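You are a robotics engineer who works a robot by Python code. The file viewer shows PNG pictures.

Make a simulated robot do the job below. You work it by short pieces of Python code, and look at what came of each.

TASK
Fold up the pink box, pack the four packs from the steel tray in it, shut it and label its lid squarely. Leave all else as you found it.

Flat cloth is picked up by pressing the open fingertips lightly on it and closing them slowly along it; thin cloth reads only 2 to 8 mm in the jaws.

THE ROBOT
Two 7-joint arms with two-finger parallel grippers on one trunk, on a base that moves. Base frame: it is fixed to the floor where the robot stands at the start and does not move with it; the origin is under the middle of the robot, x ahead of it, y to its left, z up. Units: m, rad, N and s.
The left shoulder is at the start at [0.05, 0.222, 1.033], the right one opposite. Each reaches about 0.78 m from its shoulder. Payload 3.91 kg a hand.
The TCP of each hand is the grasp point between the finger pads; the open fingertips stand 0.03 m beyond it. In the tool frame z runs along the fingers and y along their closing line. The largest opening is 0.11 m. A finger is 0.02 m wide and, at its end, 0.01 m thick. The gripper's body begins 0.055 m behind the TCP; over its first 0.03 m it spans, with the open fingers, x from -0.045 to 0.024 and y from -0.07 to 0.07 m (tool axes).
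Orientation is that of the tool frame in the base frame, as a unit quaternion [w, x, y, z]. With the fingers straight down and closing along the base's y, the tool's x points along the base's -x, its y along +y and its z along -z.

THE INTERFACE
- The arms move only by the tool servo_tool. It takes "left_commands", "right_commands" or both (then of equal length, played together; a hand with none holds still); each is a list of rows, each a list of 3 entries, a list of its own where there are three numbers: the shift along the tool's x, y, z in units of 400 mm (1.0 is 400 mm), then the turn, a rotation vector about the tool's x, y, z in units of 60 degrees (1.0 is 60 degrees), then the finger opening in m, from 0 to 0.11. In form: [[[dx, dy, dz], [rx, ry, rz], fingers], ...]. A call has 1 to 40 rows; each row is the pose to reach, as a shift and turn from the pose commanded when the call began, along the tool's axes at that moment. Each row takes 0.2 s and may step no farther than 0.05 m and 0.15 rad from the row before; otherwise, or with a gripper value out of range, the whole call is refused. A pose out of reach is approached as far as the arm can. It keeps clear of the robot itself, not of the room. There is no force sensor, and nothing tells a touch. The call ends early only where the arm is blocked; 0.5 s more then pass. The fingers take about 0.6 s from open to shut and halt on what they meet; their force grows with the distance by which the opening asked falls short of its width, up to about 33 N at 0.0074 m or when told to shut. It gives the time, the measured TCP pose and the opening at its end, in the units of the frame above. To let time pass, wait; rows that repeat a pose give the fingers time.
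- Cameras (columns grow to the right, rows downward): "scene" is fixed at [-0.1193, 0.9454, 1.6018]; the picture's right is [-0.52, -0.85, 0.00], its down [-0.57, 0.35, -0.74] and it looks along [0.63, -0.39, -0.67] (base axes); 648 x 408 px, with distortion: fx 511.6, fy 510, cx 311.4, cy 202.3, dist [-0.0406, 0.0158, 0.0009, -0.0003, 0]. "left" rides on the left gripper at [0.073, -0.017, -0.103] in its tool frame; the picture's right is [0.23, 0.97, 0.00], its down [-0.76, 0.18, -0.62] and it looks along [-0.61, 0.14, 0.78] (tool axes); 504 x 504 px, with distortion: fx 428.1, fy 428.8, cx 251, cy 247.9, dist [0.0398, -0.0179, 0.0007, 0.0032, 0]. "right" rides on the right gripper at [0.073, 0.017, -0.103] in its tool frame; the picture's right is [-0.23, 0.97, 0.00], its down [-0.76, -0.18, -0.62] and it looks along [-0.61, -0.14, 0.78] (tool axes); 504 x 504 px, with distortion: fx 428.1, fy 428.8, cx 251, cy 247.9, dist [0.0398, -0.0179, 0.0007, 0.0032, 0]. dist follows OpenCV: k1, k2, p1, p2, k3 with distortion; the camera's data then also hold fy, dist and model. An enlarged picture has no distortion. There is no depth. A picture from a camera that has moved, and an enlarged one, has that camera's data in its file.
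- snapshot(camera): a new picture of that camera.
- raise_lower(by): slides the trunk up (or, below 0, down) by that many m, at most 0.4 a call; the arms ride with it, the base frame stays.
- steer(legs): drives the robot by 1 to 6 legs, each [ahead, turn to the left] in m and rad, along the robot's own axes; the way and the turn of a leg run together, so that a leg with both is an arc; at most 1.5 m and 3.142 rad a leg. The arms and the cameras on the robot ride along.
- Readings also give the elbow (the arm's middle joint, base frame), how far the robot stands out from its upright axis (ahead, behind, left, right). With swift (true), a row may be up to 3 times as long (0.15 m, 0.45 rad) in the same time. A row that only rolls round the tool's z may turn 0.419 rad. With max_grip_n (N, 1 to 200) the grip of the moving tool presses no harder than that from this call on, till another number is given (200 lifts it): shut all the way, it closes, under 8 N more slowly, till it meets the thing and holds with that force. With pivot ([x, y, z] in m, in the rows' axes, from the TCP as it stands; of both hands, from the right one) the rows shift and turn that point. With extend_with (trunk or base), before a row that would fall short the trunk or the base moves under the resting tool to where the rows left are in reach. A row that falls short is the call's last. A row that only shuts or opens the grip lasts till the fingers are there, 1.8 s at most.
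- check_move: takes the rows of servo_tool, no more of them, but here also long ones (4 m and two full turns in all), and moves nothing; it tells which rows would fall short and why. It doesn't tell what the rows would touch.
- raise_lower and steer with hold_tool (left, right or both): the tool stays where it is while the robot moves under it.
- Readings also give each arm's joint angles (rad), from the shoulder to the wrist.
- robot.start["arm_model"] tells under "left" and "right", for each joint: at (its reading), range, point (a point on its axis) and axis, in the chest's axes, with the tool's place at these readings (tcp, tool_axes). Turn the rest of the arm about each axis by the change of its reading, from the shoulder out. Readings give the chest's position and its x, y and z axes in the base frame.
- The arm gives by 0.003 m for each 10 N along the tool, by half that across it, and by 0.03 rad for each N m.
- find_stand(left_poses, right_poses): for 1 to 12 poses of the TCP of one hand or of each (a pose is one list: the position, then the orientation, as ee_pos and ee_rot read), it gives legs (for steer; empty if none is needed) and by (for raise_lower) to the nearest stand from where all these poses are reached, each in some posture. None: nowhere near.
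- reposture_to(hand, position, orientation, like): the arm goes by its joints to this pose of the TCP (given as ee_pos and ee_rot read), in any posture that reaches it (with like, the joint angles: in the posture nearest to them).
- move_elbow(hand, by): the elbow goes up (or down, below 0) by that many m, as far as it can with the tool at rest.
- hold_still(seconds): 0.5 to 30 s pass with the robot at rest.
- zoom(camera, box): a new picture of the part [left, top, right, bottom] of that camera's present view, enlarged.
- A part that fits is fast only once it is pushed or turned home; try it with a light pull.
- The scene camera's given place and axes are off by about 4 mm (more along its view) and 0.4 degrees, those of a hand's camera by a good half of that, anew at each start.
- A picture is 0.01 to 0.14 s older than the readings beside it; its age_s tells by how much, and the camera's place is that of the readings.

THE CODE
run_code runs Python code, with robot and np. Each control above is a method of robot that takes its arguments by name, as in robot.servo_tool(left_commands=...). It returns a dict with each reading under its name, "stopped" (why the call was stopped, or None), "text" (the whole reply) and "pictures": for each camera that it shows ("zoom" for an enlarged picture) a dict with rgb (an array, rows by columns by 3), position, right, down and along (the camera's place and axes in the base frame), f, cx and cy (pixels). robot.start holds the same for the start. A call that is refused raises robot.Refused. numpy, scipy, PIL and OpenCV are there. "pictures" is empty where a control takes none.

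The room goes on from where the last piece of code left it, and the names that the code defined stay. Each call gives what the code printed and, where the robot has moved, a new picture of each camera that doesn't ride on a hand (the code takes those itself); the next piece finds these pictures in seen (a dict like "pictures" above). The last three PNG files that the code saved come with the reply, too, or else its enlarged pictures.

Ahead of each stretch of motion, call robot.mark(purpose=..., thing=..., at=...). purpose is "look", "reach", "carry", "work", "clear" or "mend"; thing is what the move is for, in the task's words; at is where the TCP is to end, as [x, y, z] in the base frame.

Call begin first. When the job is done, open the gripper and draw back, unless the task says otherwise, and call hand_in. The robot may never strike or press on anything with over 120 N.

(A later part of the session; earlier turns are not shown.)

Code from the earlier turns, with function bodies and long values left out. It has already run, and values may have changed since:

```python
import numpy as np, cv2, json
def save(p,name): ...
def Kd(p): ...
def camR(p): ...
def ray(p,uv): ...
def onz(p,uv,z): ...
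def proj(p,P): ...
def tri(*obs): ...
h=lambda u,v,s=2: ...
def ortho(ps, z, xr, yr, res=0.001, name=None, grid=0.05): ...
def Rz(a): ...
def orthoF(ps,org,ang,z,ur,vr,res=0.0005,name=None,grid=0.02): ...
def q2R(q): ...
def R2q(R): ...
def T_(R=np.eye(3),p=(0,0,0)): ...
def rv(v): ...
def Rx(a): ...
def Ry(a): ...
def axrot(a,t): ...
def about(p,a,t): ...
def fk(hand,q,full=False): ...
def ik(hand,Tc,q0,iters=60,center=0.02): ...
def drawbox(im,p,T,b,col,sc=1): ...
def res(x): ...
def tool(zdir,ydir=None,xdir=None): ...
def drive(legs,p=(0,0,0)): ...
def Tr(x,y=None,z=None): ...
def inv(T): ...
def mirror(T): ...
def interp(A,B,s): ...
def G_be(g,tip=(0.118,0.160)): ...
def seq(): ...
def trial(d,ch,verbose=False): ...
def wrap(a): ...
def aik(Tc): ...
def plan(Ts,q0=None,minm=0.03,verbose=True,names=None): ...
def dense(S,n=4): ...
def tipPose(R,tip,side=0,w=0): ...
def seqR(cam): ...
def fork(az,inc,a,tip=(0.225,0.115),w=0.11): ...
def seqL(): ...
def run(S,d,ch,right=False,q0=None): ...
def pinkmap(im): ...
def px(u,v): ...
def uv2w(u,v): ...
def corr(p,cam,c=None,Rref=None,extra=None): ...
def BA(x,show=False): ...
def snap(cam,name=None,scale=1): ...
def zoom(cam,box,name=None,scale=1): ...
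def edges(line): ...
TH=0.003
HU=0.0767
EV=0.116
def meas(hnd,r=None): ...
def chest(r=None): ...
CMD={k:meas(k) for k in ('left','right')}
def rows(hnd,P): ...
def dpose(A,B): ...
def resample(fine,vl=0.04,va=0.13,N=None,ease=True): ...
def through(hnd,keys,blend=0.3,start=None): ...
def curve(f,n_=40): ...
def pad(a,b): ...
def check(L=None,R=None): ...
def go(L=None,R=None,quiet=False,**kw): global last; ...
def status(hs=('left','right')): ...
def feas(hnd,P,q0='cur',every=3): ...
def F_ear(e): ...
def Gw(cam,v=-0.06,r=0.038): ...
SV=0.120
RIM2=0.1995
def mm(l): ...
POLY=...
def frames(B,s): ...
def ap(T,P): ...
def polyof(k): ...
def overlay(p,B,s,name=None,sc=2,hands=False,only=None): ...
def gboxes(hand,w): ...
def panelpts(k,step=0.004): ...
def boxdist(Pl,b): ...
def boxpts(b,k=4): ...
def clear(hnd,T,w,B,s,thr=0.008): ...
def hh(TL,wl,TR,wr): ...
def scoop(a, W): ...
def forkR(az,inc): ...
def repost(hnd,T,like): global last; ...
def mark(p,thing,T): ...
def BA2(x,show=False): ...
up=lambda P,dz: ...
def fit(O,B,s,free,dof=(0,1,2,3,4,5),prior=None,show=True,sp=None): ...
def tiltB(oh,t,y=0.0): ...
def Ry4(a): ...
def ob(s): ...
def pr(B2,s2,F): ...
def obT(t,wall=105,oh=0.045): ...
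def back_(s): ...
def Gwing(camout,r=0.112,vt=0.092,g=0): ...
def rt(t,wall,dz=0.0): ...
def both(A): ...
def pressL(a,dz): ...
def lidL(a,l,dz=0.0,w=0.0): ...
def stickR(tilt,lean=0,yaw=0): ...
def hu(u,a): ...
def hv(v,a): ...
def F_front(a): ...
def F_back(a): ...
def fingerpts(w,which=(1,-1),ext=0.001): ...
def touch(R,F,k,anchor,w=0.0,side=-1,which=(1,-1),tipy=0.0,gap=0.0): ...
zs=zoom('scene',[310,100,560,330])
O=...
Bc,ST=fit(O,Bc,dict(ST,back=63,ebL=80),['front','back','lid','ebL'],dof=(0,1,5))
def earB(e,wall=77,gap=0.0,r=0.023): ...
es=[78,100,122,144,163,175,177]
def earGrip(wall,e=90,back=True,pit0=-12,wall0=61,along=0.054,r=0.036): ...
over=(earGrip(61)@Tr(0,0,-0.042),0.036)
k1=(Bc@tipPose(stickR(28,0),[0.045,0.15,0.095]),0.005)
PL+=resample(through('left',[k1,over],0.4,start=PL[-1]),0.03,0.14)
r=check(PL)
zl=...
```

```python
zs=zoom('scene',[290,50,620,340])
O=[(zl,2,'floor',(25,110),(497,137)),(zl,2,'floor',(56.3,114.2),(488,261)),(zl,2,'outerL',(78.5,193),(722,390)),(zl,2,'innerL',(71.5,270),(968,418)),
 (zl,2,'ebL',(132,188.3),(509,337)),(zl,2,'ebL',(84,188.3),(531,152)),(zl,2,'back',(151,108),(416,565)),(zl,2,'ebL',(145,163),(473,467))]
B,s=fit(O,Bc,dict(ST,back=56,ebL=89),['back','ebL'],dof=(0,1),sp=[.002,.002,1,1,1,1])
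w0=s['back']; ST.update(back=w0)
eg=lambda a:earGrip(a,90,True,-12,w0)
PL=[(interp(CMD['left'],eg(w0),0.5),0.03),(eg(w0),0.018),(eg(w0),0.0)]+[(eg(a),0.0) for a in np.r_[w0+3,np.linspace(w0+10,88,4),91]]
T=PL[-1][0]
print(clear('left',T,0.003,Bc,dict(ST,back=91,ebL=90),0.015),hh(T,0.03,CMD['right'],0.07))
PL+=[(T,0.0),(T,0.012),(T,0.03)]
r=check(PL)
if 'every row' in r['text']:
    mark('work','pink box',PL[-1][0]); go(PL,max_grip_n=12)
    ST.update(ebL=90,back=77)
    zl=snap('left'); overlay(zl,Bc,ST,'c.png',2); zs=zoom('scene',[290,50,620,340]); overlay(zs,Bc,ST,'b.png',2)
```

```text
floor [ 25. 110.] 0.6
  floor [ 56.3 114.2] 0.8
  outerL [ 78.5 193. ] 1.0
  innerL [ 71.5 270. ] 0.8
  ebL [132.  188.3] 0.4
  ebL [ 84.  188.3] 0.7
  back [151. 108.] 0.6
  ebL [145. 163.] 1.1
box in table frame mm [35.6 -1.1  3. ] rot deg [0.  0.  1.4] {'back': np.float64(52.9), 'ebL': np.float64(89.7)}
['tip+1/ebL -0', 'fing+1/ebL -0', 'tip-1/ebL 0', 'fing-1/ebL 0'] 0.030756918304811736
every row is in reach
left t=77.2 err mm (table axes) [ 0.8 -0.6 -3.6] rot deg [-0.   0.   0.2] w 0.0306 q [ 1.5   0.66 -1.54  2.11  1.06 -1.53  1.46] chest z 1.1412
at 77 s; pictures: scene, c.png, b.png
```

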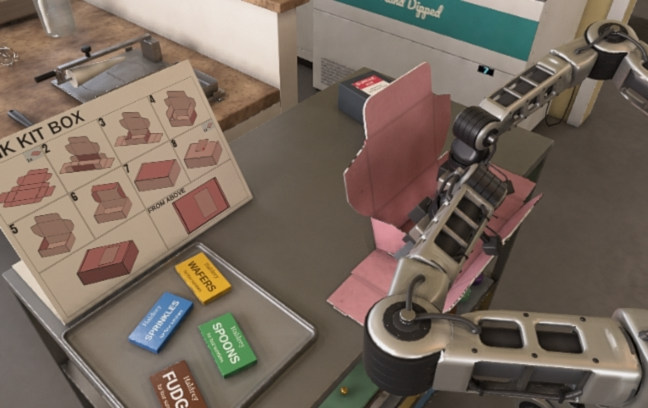

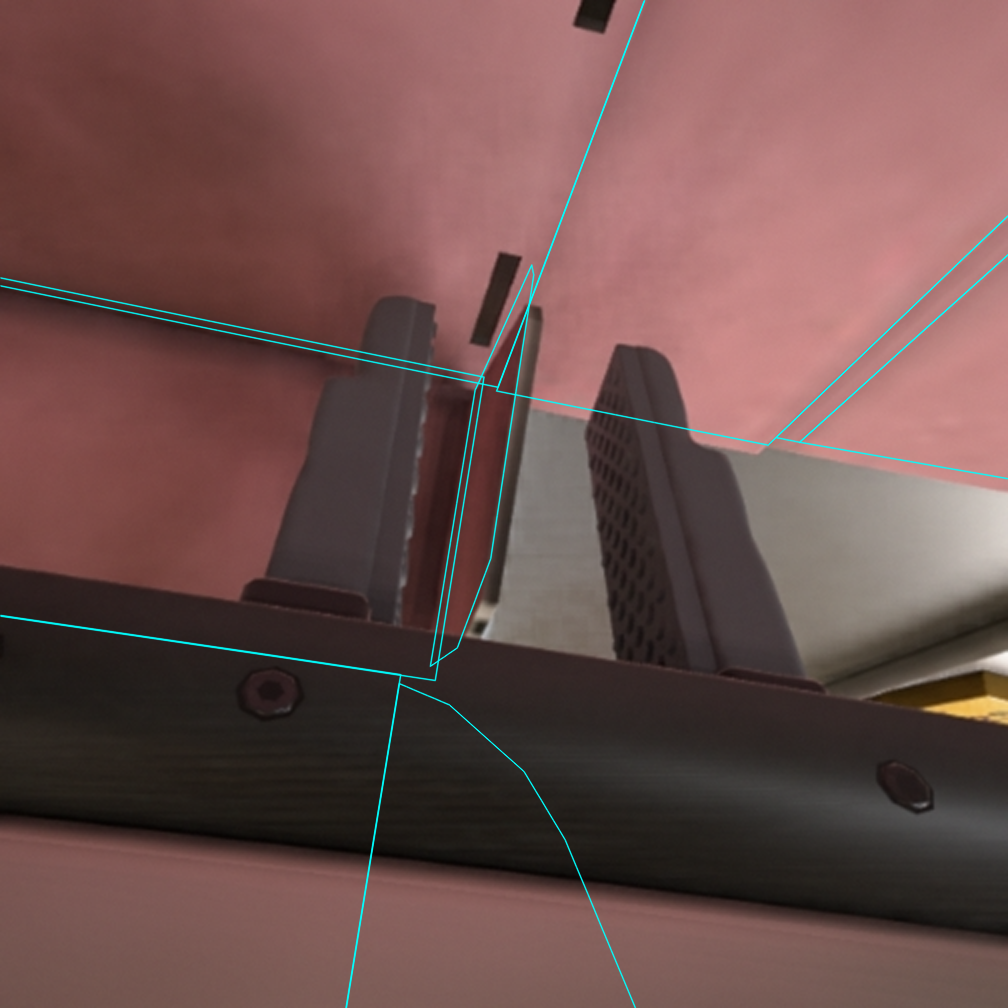

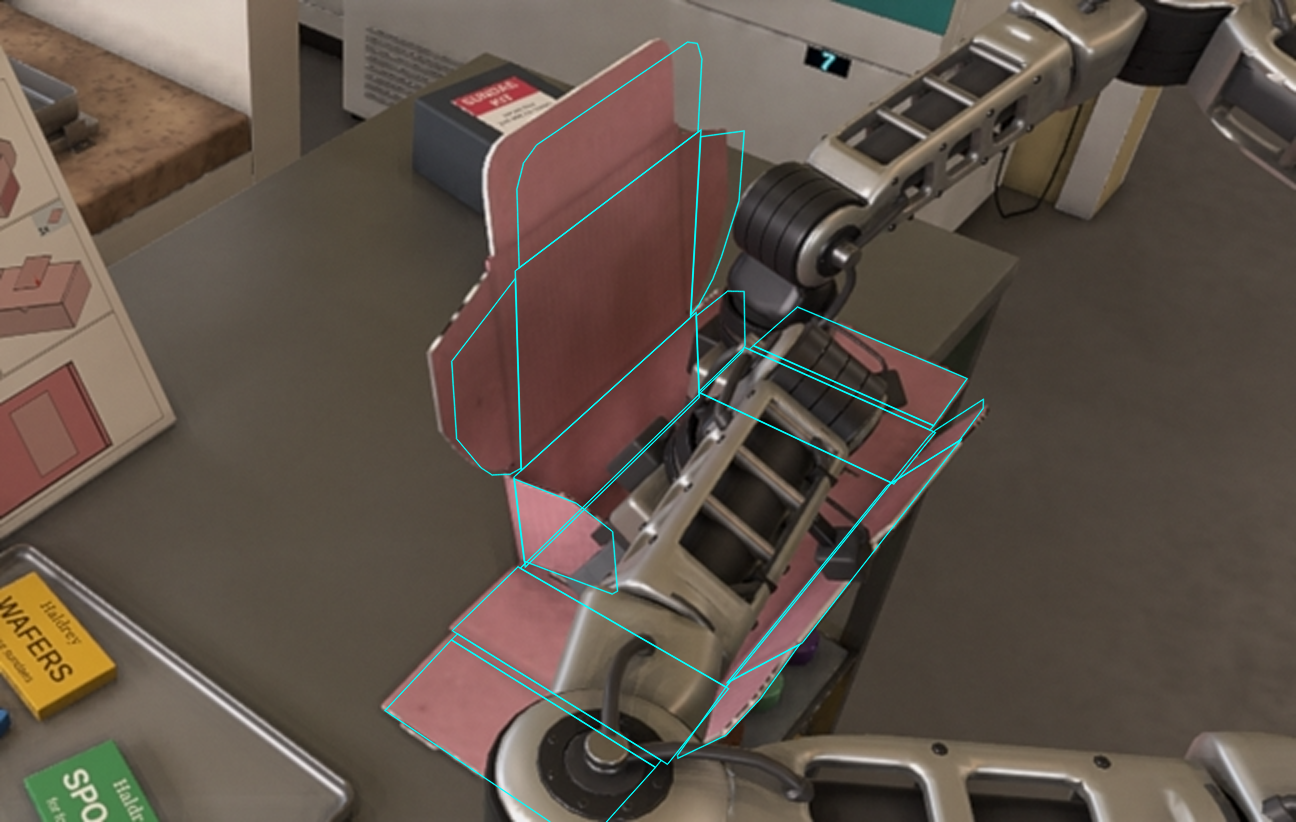

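```python
status(['right'])
O=[(zl,2,'floor',(25,110),(500,252)),(zl,2,'floor',(56.3,114.2),(489,346)),(zl,2,'floor',(-24.8,114.2),(604,33)),(zl,2,'outerL',(78.5,193),(760,453)),(zs,2,'innerL',(71.5,270),(383,707)),
 (zl,2,'ebL',(132,188.3),(478,600)),(zl,2,'ebL',(84,188.3),(532,306)),(zs,2,'wingL',(272,171.8),(432,353)),(zs,2,'wingR',(272,171.8),(725,130)),(zs,2,'lid',(299,108),(491,261)),(zs,2,'back',(149,116,-3),(505,477))]
Bc,ST=fit(O,Bc,dict(ST,back=74,ebL=90),['back','lid','ebL'],dof=(0,1,5))
def frontEar(e,wall,W=None,camout=True,gap=0.0,tilt=12):
    F=frames(Bc,dict(ST,front=wall,efL=e)); R=Bc[:3,:3]@stickR(tilt,0,-90 if camout else 90)
    far=1 if (Bc[:3,0]@R[:,1])>0 else -1
    T=touch(R,F['efL'],'efL',(-HU-0.030,EV+0.053),w=0.0,which=(far,),tipy=far*0.005,gap=gap)
    if W is None:
        top=ap(F['front'],[-0.1502,0.09,-TH])[0]; W=(ap(T,[0,0,0])[0]-top)@Bc[:3,0]
    return (T@Tr(0,-far*W/2,0),float(W))
print((Bc[:3,:3].T@frontEar(0,62,0)[0][:3,:3]).round(2))
SW=[(0,62,0.0,0.008),(15,63,0.005,0),(35,64,0.03,0),(55,64,0.058,0),(75,64,0.080,0),(92,65,0.088,0),(108,72,None,0),(124,82,None,0),(140,88,None,0),(156,90,None,0),(167,90,None,0),(173,90,None,0)]
PS=[frontEar(e,w,W,True,g) for e,w,W,g in SW]
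c0=CMD['left']; k1=(c0@Tr(0,0,-0.05),0.03); k2=(Tr(0,0,0.065)@PS[0][0],0.0)
PA=resample(through('left',[k1,k2,PS[0]],0.3),0.04,0.14)
for T,w in PA: print((ap(inv(Bc)@T,[0,0,.03])[0]*1000).round(0),clear('left',T,w,Bc,ST,0.008),round(hh(T,w,CMD['right'],0.07),3))
for (T,w),(e,wall,_,_) in zip(PS,SW): print(e,round(w,4),(ap(inv(Bc)@T,[0,0,.03])[0]*1000).round(0),clear('left',T,w,Bc,dict(ST,front=wall,efL=e),0.006),round(hh(T,w,CMD['right'],0.07),3))
r=check(PA+PS[1:])
```

```text
right t=77.2 err mm (table axes) [ 1.1 -0.7  5.8] rot deg [ 0.1 -0.2  0.3] w 0.0695 q [ 1.83  0.34 -1.96  1.68 -1.35  1.25 -1.86] chest z 1.1412
  floor [ 25. 110.] 1.0
  floor [ 56.3 114.2] 0.9
  floor [-24.8 114.2] 1.7
  outerL [ 78.5 193. ] 1.0
  innerL [ 71.5 270. ] 1.8
  ebL [132.  188.3] 2.0
  ebL [ 84.  188.3] 0.5
  wingL [272.  171.8] 1.0
  wingR [272.  171.8] 2.2
  lid [299. 108.] 1.4
  back [149. 116.  -3.] 2.5
box in table frame mm [36.8 -1.7  3. ] rot deg [0.  0.  1.2] {'back': np.float64(74.2), 'lid': np.float64(4.0), 'ebL': np.float64(89.8)}
[[-0.    1.    0.  ]
 [ 0.98 -0.   -0.21]
 [-0.21 -0.   -0.98]]
[ 11. 116.  51.] [] 0.033
[ -6. 118.  73.] [] 0.042
[-18. 122.  76.] [] 0.054
[-29. 125.  77.] [] 0.067
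[-40. 129.  76.] [] 0.076
[-51. 134.  76.] [] 0.084
[-61. 138.  75.] [] 0.094
[-72. 142.  74.] [] 0.107
[-83. 147.  74.] [] 0.118
[-95. 152.  73.] [] 0.124
[-106.  157.   72.] [] 0.133
[-117.  162.   69.] [] 0.141
[-128.  168.   61.] ['tip+1/efL 6'] 0.144
[-131.  169.   26.] ['fing+1/efL 3'] 0.144
[-131.  169.    6.] ['fing+1/efL 4'] 0.146
0 0.0 [-131.  169.    6.] [] 0.146
15 0.005 [-110.  175.   19.] ['fing+1/efL -0'] 0.143
35 0.03 [-100.  173.   30.] ['fing+1/efL -0'] 0.139
55 0.058 [-94. 161.  40.] ['tip+1/efL 3', 'fing+1/efL -1'] 0.125
75 0.08 [-92. 141.  47.] ['tip+1/efL -0', 'fing+1/efL 0'] 0.107
92 0.088 [-90. 126.  48.] ['tip+1/efL 0', 'fing+1/efL 5'] 0.092
108 0.0614 [-70. 111.  44.] ['tip-1/front -0', 'fing-1/front -0', 'tip+1/efL 1', 'tip-1/efL 1', 'fing-1/efL 1'] 0.07
124 0.053 [-62.  97.  35.] ['tip-1/front 2', 'fing-1/front -0', 'tip+1/efL 1', 'fing+1/efL 6', 'tip-1/efL 4', 'fing-1/efL 0'] 0.054
140 0.041 [-60.  83.  30.] ['tip-1/front 1', 'fing-1/front -0', 'tip+1/efL 1', 'fing+1/efL 4'] 0.04
156 0.0273 [-65.  72.  29.] ['tip-1/front 0', 'fing-1/front 0', 'tip+1/efL 0', 'fing+1/efL 2'] 0.033
167 0.0168 [-70.  66.  29.] ['tip-1/front 0', 'fing-1/front 0', 'tip+1/efL 0', 'fing+1/efL 1'] 0.033
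173 0.0106 [-73.  64.  29.] ['tip-1/front 0', 'fing-1/front 0', 'tip+1/efL 0', 'fing+1/efL 1', 'tip-1/efL 5', 'fing-1/efL 4'] 0.034
every row is in reach
at 77 s; pictures: scene
```

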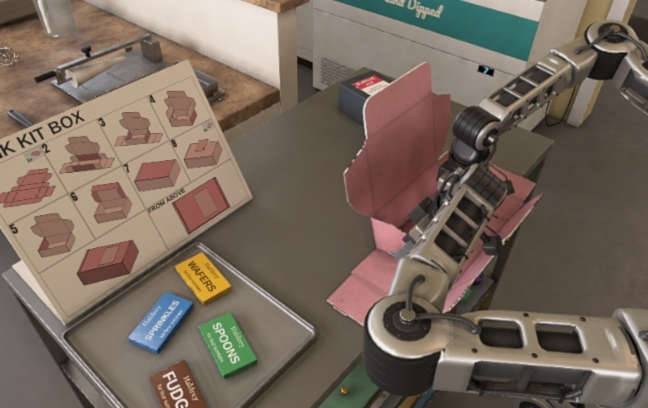

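```python
def seth(P,wh):
    T,w=P; cur=ap(inv(Bc)@T,[0,0,.03])[0][2]; return (T@Tr(0,0,-(wh-cur)/0.978),w)
for i,wh in enumerate((0.028,0.031,0.036,0.042)): PS[i]=seth(PS[i],wh)
k2=(Bc@Tr(-0.008,0,0.068)@inv(Bc)@PS[0][0],0.0)
PA=resample(through('left',[k1,k2,PS[0]],0.25),0.04,0.14)
for T,w in PA[-5:]: print((ap(inv(Bc)@T,[0,0,.03])[0]*1000).round(0),clear('left',T,w,Bc,ST,0.008))
r=check(PA+PS[1:])
if 'every row' in r['text']:
    mark('reach','pink box',PA[-1][0]); go(PA,quiet=True,max_grip_n=25)
    mark('work','pink box',PS[-1][0]); go(PS[1:]+[PS[-1]])
    ST.update(efL=172,front=90)
    zl=snap('left'); overlay(zl,Bc,ST,'c.png',2); zs=zoom('scene',[330,130,560,340]); overlay(zs,Bc,ST,'b.png',2); status(['right'])
```

```text
[-113.  161.   92.] []
[-125.  167.   92.] []
[-136.  173.   85.] []
[-133.  174.   47.] []
[-131.  174.   28.] ['fing+1/efL 4']
every row is in reach
left t=84.2 err mm (table axes) [-2.7 -1.   0.8] rot deg [ 0.1 -0.   0.2] w 0.0207 q [ 1.47  0.64 -1.46  2.09  1.55 -1.45 -0.12] chest z 1.1432
right t=84.2 err mm (table axes) [-0.   1.4  4.9] rot deg [-0.  -0.3  0.2] w 0.0696 q [ 1.83  0.34 -1.96  1.68 -1.36  1.25 -1.86] chest z 1.1432
at 84 s; pictures: scene, c.png, b.png
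```

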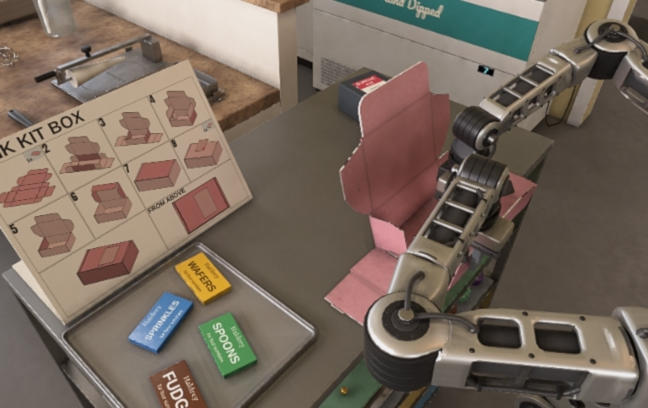

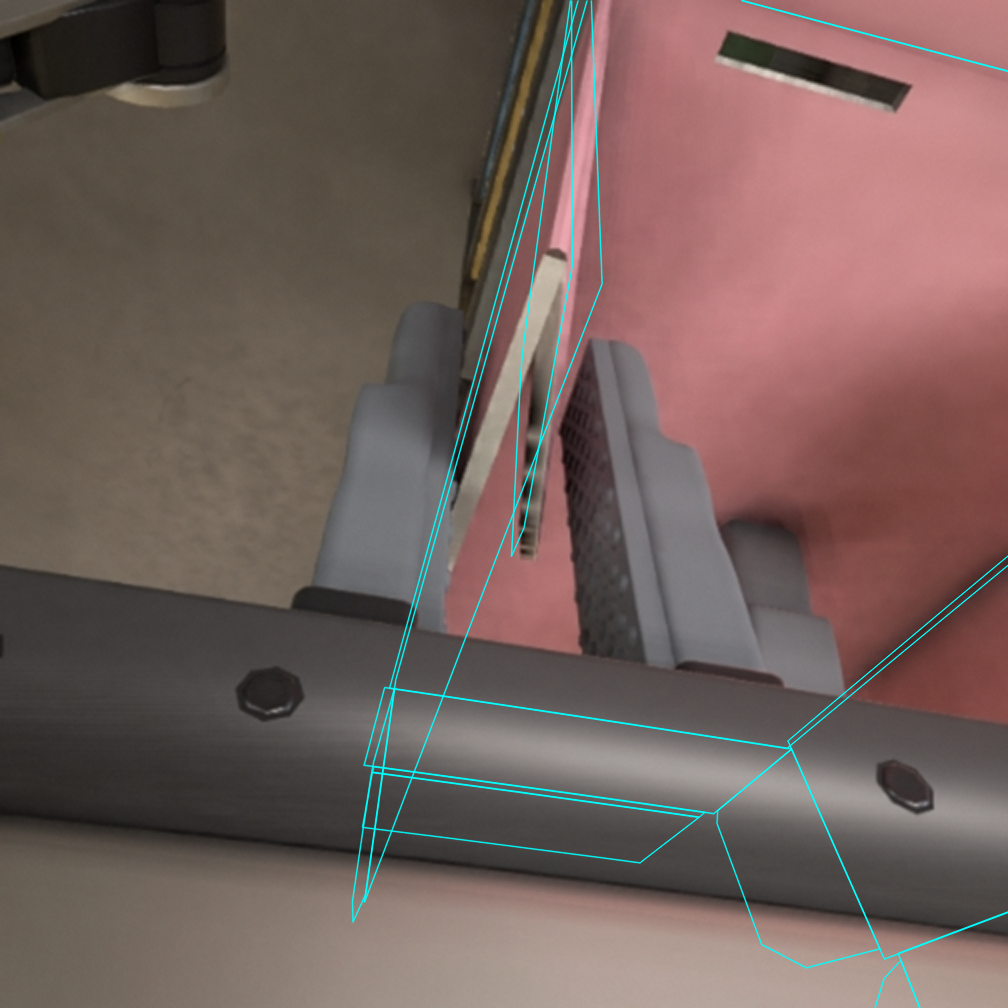

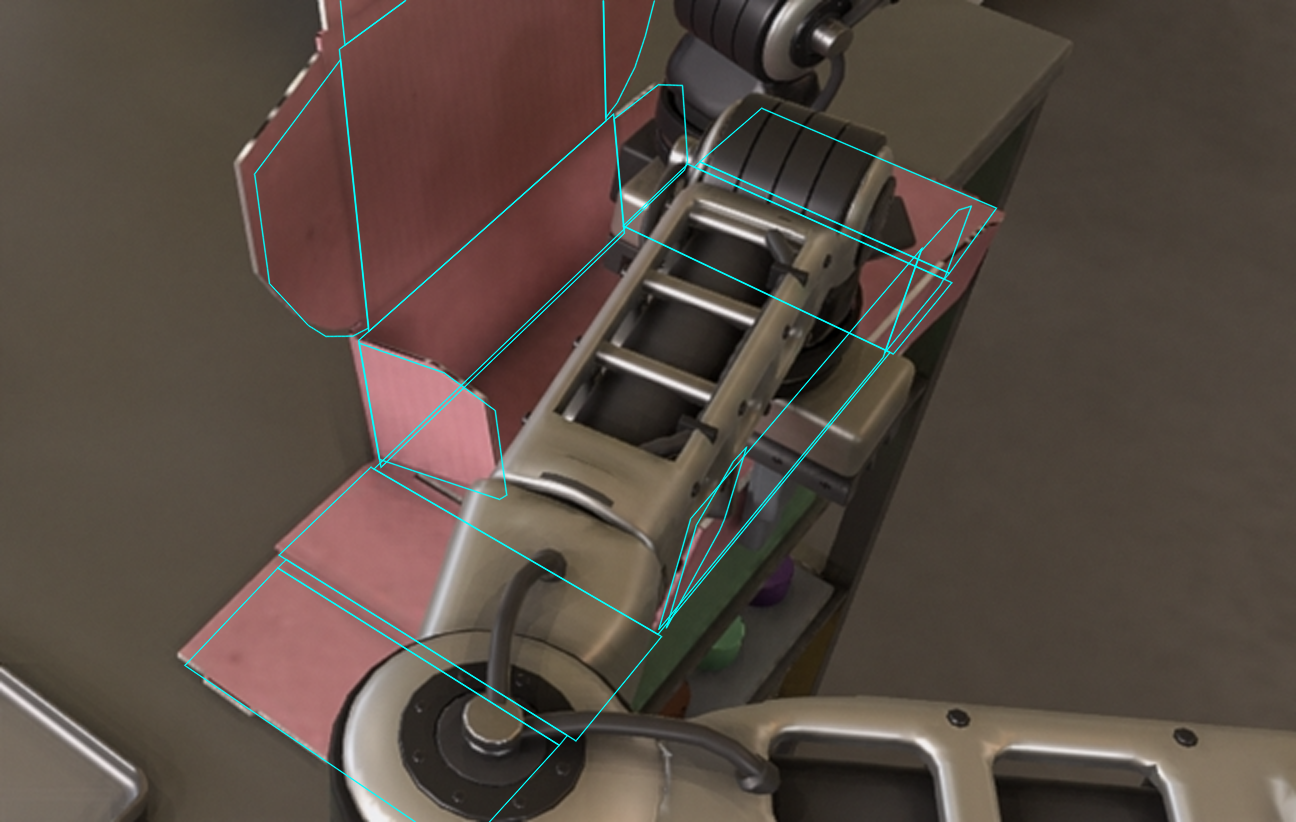

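```python
za=zoom('left',[190,0,370,300],'a.png',2)
O=[(zl,2,'floor',(-56.3,110),(716,61)),(zl,2,'floor',(-24.8,110),(897,111)),(zl,2,'floor',(-24.8,114.2),(912,85)),(zs,2,'innerL',(71.5,270),(178,656)),(zs,2,'outerL',(78.5,193),(276,547)),(zs,2,'innerR',(-71.5,270),(1004,214)),
 (zl,2,'front',(-150.2,116,-1.5),(555,256)),(zl,2,'front',((-150.2,100,-1.5),(-150.2,0,-1.5)),(480,450)),(zl,2,'efL',(-132,188.3,-1.5),(528,555)),(zl,2,'efL',((-148,116,-1.5),(-145,163,-1.5)),(541,380)),
 (zs,2,'wingL',(272,171.8),(243,161)),(zs,2,'ebL',(132,188.3,-3),(484,399))]
B,s=fit(O,Bc,dict(ST,front=85,efL=165),['front','efL','back','ebL'],dof=(0,1,5))
```

```text
floor [-56.3 110. ] 0.4
  floor [-24.8 110. ] 0.7
  floor [-24.8 114.2] 0.5
  innerL [ 71.5 270. ] 1.3
  outerL [ 78.5 193. ] 1.4
  innerR [-71.5 270. ] 0.8
  front [-150.2  116.    -1.5] 0.4
  front [-150.2  100.    -1.5 -150.2    0.    -1.5] 0.4
  efL [-132.   188.3   -1.5] 0.3
  efL [-148.   116.    -1.5 -145.   163.    -1.5] 0.0
  wingL [272.  171.8] 1.3
  ebL [132.  188.3  -3. ] 1.4
box in table frame mm [37.4 -2.1  3. ] rot deg [ 0.   0.  -0.1] {'front': np.float64(84.3), 'efL': np.float64(168.0), 'back': np.float64(72.6), 'ebL': np.float64(92.0)}
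at 84 s; pictures: a.png
```

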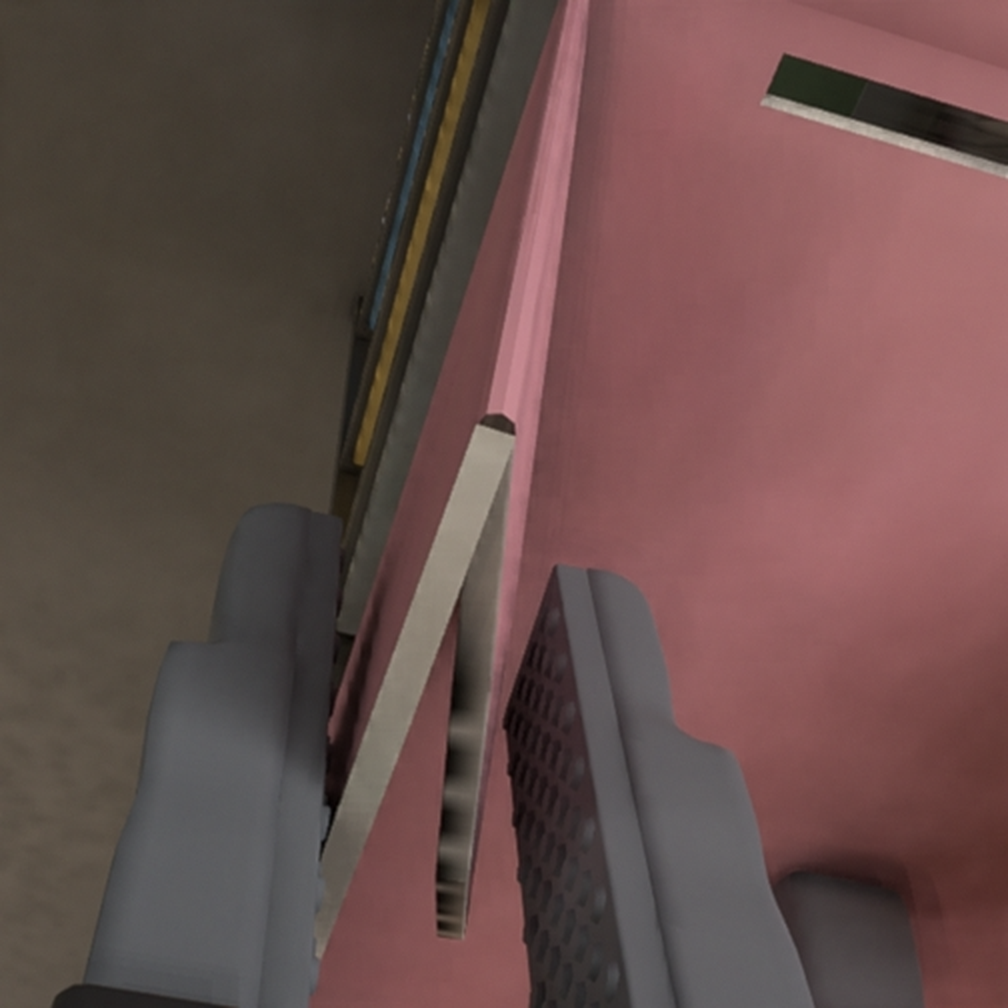

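```python
Bc=B.copy(); ST.update(s)
REL=[(160,88,None,0),(143,88,None,0),(125,88,None,0),(108,88,None,0),(94,87,None,0),(84,85,0.085,0.002)]
PE=[frontEar(e,w,W,True,g) for e,w,W,g in REL]
ST.update(front=79,efL=90)
def side1(b,gap=0.0,r=0.060,u=-0.060):
    F=frames(Bc,dict(ST,outerL=b))['outerL']; R=Bc[:3,:3]@stickR(32,46-16*np.clip(b/90,0,1))
    POLY['outerlong']=mm([(-78.5,120),(78.5,120),(78.5,273),(-78.5,273)])
    return (touch(R,F,'outerlong',(u,SV+r),gap=gap),0.0)
bs=[0,12,26,40,54,68,80,89]
PS=[side1(0,0.006)]+[side1(b) for b in bs[1:]]
k1=(Bc@Tr(0,0.04,0.02)@inv(Bc)@PE[-1][0],0.07)
k2=(Bc@tipPose(stickR(28,25,-35),[-0.112,0.19,0.045]),0.01)
k3=(Bc@Tr(-0.035,0.02,0.0)@inv(Bc)@PS[0][0],0.0)
PA=resample(through('left',[k1,k2,k3,PS[0]],0.35,start=PE[-1]),0.035,0.14)
for T,w in PE+PA: print(round(w,3),(ap(inv(Bc)@T,[0,0,.03])[0]*1000).round(0),clear('left',T,w,Bc,ST,0.006))
for (T,w),b in zip(PS,bs): print(b,(ap(inv(Bc)@T,[0,0,.03])[0]*1000).round(0),clear('left',T,w,Bc,dict(ST,outerL=b),0.008),round(hh(T,w,CMD['right'],0.07),3))
print(len(PE+PA+PS)); r=check(PE+PA+PS[1:])
```

```text
0.025 [-68.  69.  29.] ['tip-1/front -6', 'fing-1/front -8']
0.039 [-61.  81.  30.] ['tip-1/front -6', 'fing-1/front -8']
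0.049 [-56.  96.  30.] ['tip-1/front -6', 'fing-1/front -8', 'tip+1/efL 4', 'fing+1/efL -1', 'tip-1/efL 4', 'fing-1/efL -1']
0.052 [-55. 112.  30.] ['tip-1/front -6', 'fing-1/front -8', 'tip+1/efL -6', 'fing+1/efL -8', 'tip-1/efL -6', 'fing-1/efL -9']
0.052 [-56. 124.  31.] ['tip-1/front -3', 'fing-1/front 1', 'tip+1/efL -3', 'fing+1/efL 1', 'tip-1/efL -3', 'fing-1/efL 1']
0.085 [-76. 135.  33.] []
0.079 [-76. 150.  40.] []
0.067 [-79. 172.  50.] []
0.057 [-84. 177.  50.] []
0.049 [-89. 179.  50.] []
0.04 [-95. 181.  48.] []
0.032 [-100.  183.   47.] []
0.024 [-104.  186.   45.] []
0.016 [-107.  188.   40.] []
0.01 [-108.  191.   31.] []
0.006 [-106.  193.   14.] []
0.004 [-102.  195.   -7.] []
0.001 [-96. 197. -28.] []
0.0 [-74. 188. -41.] []
0.0 [-60. 180. -41.] ['fing-1/outerL 3', 'fing-1/rimL 6', 'fing+1/innerL 6', 'fing-1/innerL 6', 'rail/innerL 6']
0 [-60. 180. -41.] ['fing-1/outerL 3', 'fing+1/rimL 6', 'fing-1/rimL 6', 'fing+1/innerL 6', 'fing-1/innerL 6', 'rail/innerL 6'] 0.175
12 [-60. 186. -21.] ['tip-1/outerL 7', 'fing-1/outerL -1', 'tip-1/rimL 8', 'fing-1/rimL 2', 'fing+1/innerL 4', 'fing-1/innerL 2', 'rail/innerL 4'] 0.176
26 [-60. 187.  -3.] ['tip-1/outerL 8', 'fing-1/outerL 3', 'tip-1/rimL 7', 'fing-1/rimL 1', 'fing+1/innerL 8', 'fing-1/innerL 1', 'motor/innerL 4'] 0.175
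40 [-60. 183.  17.] ['fing-1/outerL 6', 'tip-1/rimL 7', 'fing-1/rimL 2', 'tip-1/innerL 7', 'fing-1/innerL 1', 'motor/innerL 3'] 0.164
54 [-60. 170.  36.] ['tip-1/outerL 4', 'fing-1/outerL 6', 'tip-1/rimL 4', 'fing-1/rimL 2', 'tip-1/innerL 4', 'fing-1/innerL -0', 'motor/innerL 5'] 0.147
68 [-60. 154.  49.] ['tip-1/outerL 0', 'fing-1/outerL 7', 'tip-1/rimL 1', 'fing-1/rimL 4', 'tip-1/innerL 3', 'fing-1/innerL 0'] 0.129
80 [-60. 141.  56.] ['tip-1/outerL -1', 'tip-1/rimL 1', 'fing-1/rimL 7', 'tip-1/innerL 4', 'fing-1/innerL 4'] 0.116
89 [-60. 130.  58.] ['tip-1/efL 4', 'tip+1/outerL 7', 'tip-1/outerL -1', 'tip-1/rimL 1', 'tip-1/innerL 5', 'fing-1/innerL 7'] 0.105
28
left hand would fall short: row 15, 16, 17 (row 15: joint 4 at its end (1 is at the shoulder); short by 0.012 m and 0.14 rad; another posture of the arm reaches the last pose; with extend_with the robot looks for a place from which the rows are in reach)
at 84 s; pictures: scene
```

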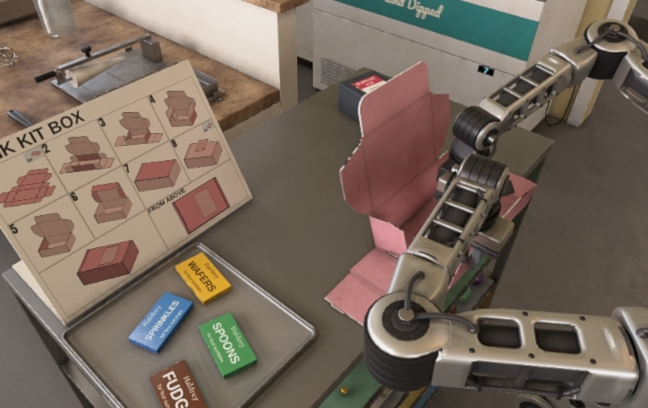

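```python
k1=(Bc@Tr(0,0.045,0.015)@inv(Bc)@PE[-1][0],0.07)
k2=(Bc@tipPose(stickR(38,15,-30),[-0.102,0.225,0.035]),0.005)
k3=(Bc@tipPose(stickR(38,38,-5),[-0.094,0.215,-0.038]),0.0)
PA=resample(through('left',[k1,k2,k3,PS[0]],0.35,start=PE[-1]),0.035,0.14)
for T,w in PA: print(round(w,3),(ap(inv(Bc)@T,[0,0,.03])[0]*1000).round(0),clear('left',T,w,Bc,ST,0.006))
r=check(PE+PA+PS[1:])
```

```text
0.08 [-76. 151.  38.] []
0.068 [-78. 177.  45.] []
0.058 [-82. 187.  45.] []
0.05 [-85. 193.  43.] []
0.042 [-89. 199.  42.] []
0.033 [-92. 204.  40.] []
0.025 [-95. 210.  38.] []
0.017 [-98. 215.  35.] []
0.01 [-99. 220.  29.] []
0.004 [-100.  222.   17.] []
0.002 [-97. 219.  -7.] []
0.0 [-92. 213. -32.] []
0.0 [-72. 192. -40.] []
0.0 [-60. 180. -41.] ['fing-1/outerL 3', 'fing-1/rimL 6', 'fing+1/innerL 6', 'fing-1/innerL 6', 'rail/innerL 6']
every row is in reach
at 84 s; pictures: scene
```

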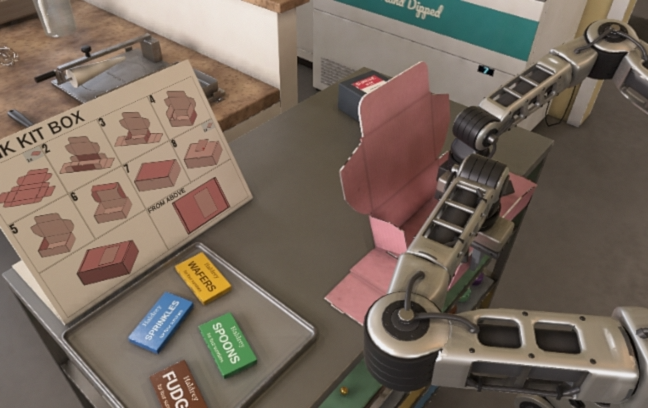

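```python
mark('reach','pink box',PA[-1][0]); go(PE+PA)
zs=zoom('scene',[310,130,560,350]); overlay(zs,Bc,ST,'b.png',2);
zl=snap('left'); overlay(zl,Bc,ST,'c.png',2);
```

```text
left t=89.1 err mm (table axes) [-0.4 -0.1 -0.8] rot deg [-0.  -0.2 -0.1] w 0.0 q [ 0.87  1.43 -1.54  2.37  0.25 -0.38  1.38] chest z 1.1426
at 89 s; pictures: scene, b.png, c.png
```

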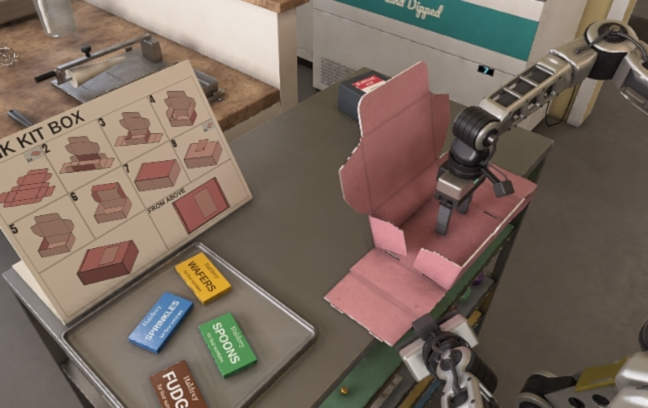

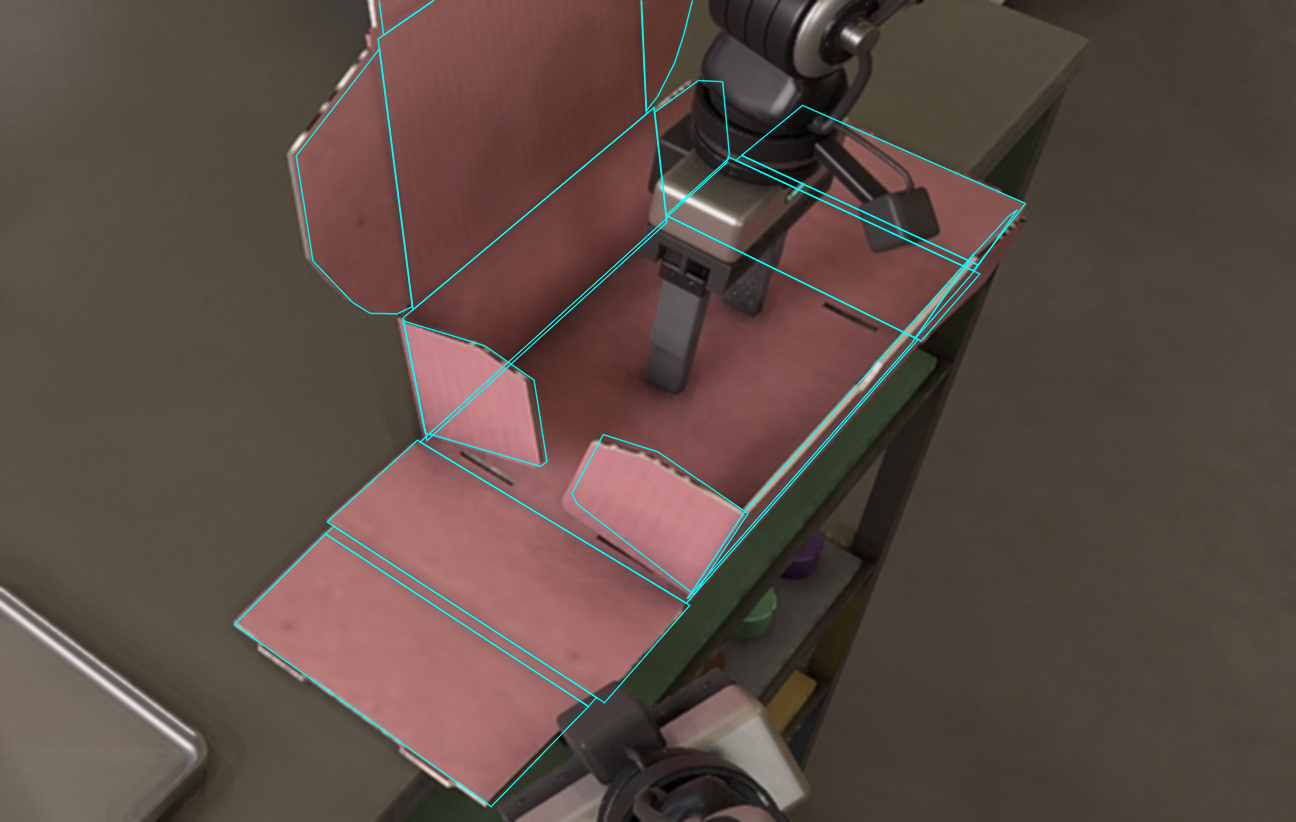

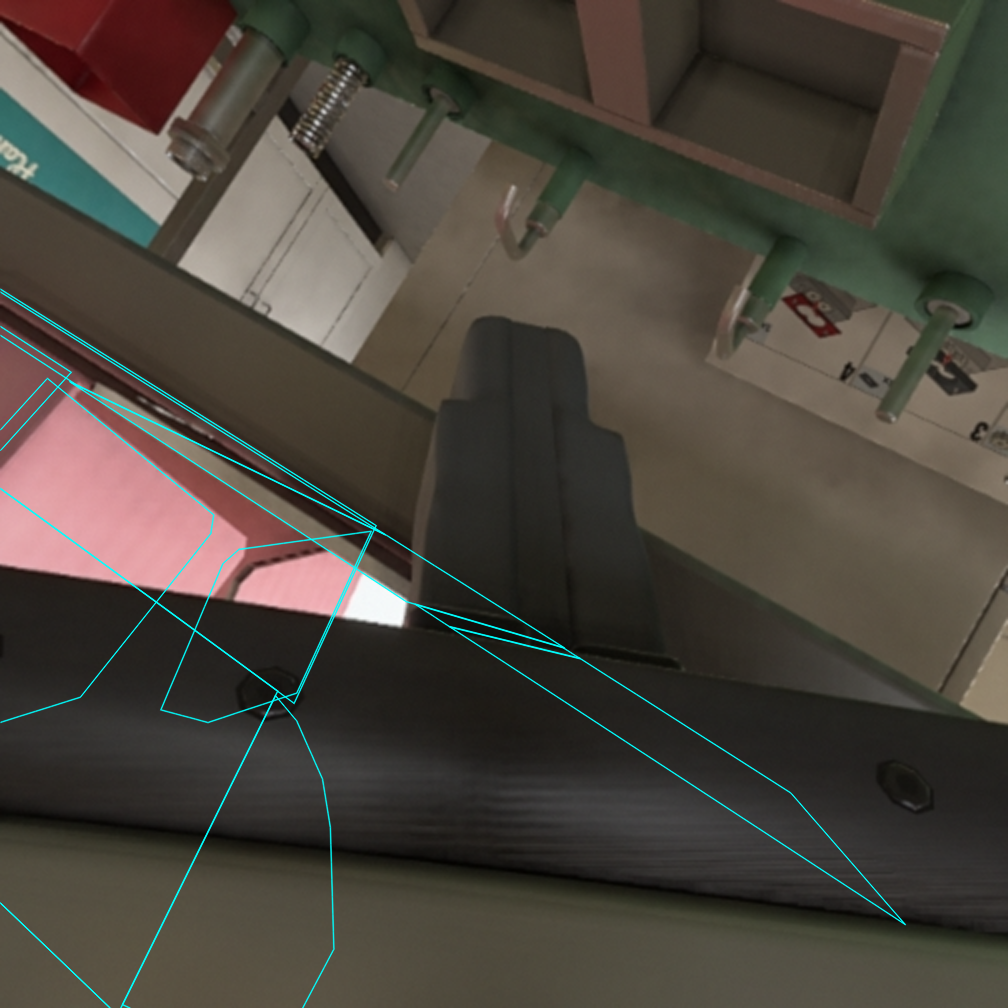

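```python
mark('work','pink box',PS[-1][0]); go(PS[1:]+[PS[-1]])
ST.update(outerL=89,efL=90,front=79.5,back=72)
zs=zoom('scene',[310,110,560,330]); overlay(zs,Bc,ST,'b.png',2);
zl=snap('left'); overlay(zl,Bc,ST,'c.png',2); status(['right'])
```

```text
left t=90.8 err mm (table axes) [0.6 1.  2.2] rot deg [ 0.4 -0.3  0.2] w 0.0 q [ 1.29  1.26 -1.36  2.46  1.23 -0.89  1.09] chest z 1.1426
right t=90.8 err mm (table axes) [0.4 1.5 5. ] rot deg [ 0.  -0.5  0.4] w 0.0695 q [ 1.83  0.34 -1.96  1.68 -1.36  1.25 -1.87] chest z 1.1426
at 91 s; pictures: scene, b.png, c.png
```

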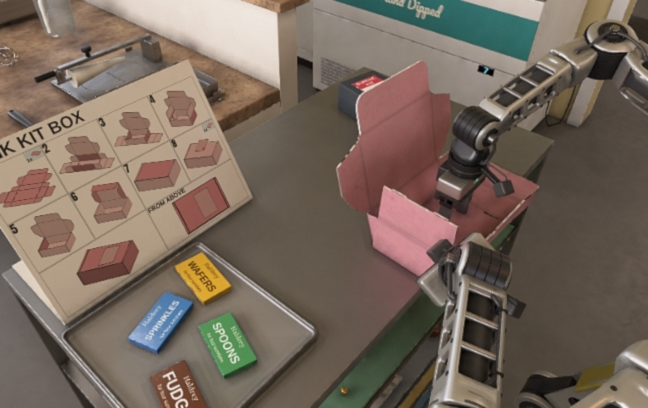

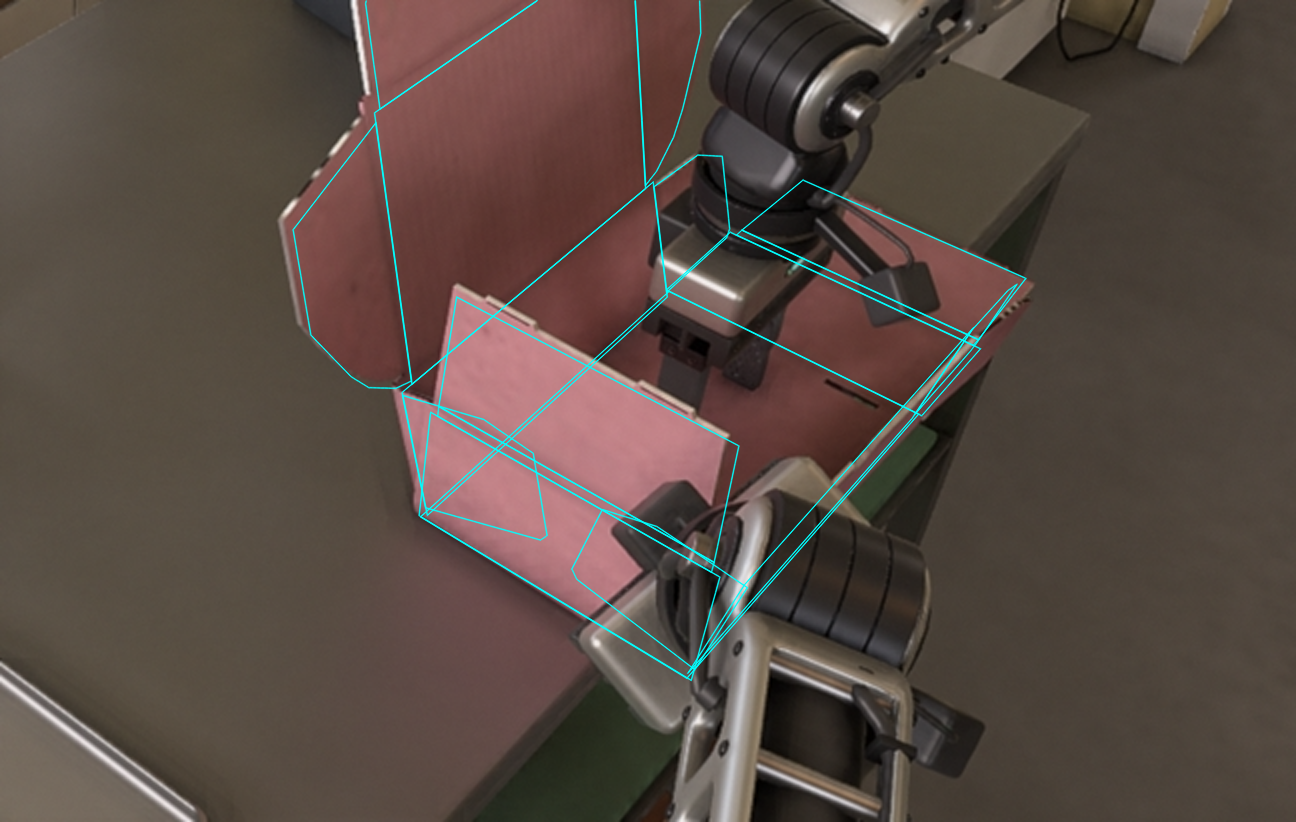

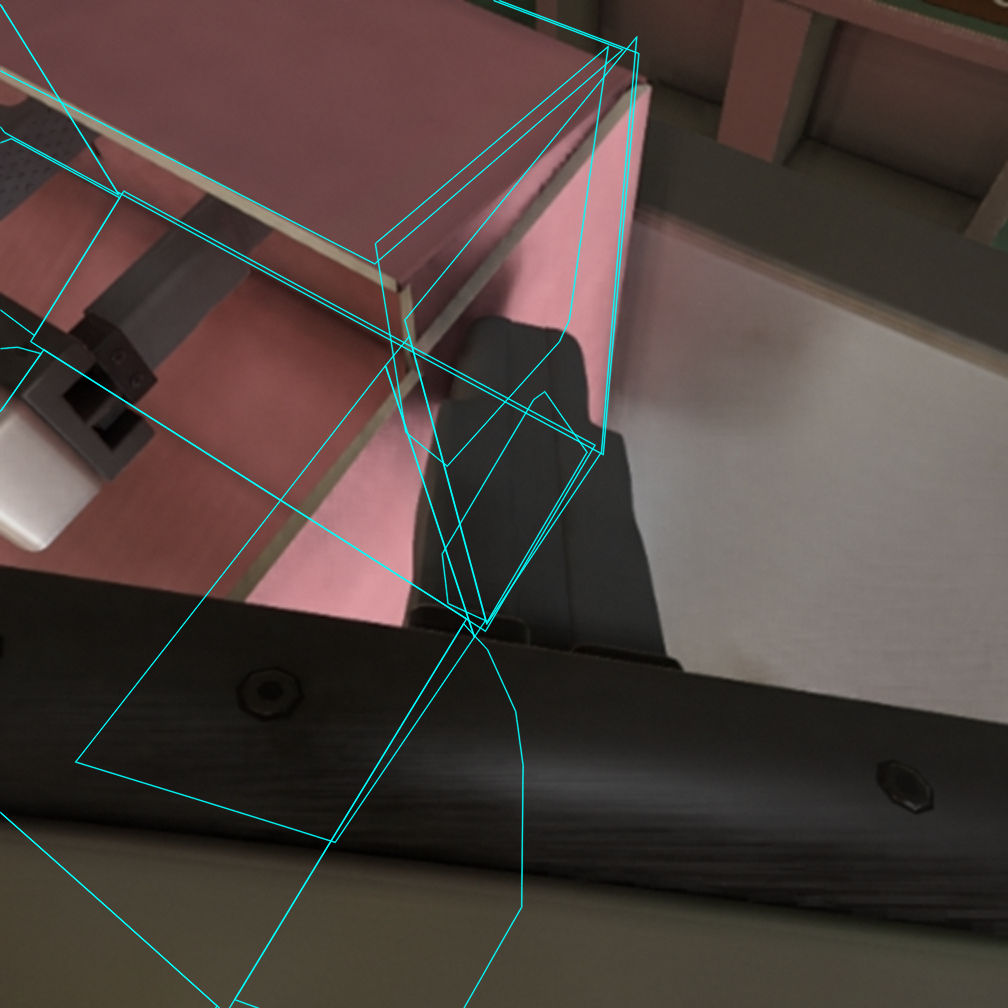

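```python
def roll(b,phi,W=None,vo=None,gap=0.0,rho=0.043,tilt=0,u=0.0):
    F=frames(Bc,dict(ST,outerL=b,rimL=phi/2,innerL=phi/2))['innerL']; R=Bc[:3,:3]@stickR(tilt,0)
    T=touch(R,F,'innerL',(u,RIM2+rho),w=0.0,which=(-1,),tipy=-0.005,gap=gap)
    if W is None: W=vo-ap(inv(Bc)@T,[0,0,0.03])[0][1]
    return (T@Tr(0,W/2,0),float(W))
PB=[side1(b) for b in (82,70,58,50)]
st0=roll(57,0,0.05,gap=0.012,tilt=6)
k1=(Bc@tipPose(stickR(30,25),[-0.045,0.225,0.055]),0.015)
PA=resample(through('left',[k1,st0],0.4,start=PB[-1]),0.035,0.14)
for T,w in PA: print(round(w,3),(ap(inv(Bc)@T,[0,0,.03])[0]*1000).round(0),clear('left',T,w,Bc,dict(ST,outerL=55),0.008))
r=check(PB+PA)
if 'every row' in r['text']:
    mark('reach','pink box',PA[-1][0]); go(PB+PA)
    ST.update(outerL=57)
    zs=zoom('scene',[310,110,560,330]); overlay(zs,Bc,ST,'b.png',2);
    zl=snap('left'); overlay(zl,Bc,ST,'c.png',2)
```

```text
0.004 [-56. 189.  38.] []
0.013 [-46. 216.  51.] []
0.022 [-36. 228.  58.] []
0.03 [-25. 235.  63.] []
0.038 [-15. 241.  68.] []
0.046 [ -5. 246.  74.] ['fing-1/innerL 7']
0.05 [  0. 249.  77.] ['fing-1/innerL 6']
every row is in reach
left t=93.6 err mm (table axes) [0.4 0.  1.2] rot deg [-0.  -0.2 -0. ] w 0.0498 q [ 1.55  0.98 -1.37  1.82  1.68 -1.68  0.82] chest z 1.1446
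at 94 s; pictures: scene, b.png, c.png
```

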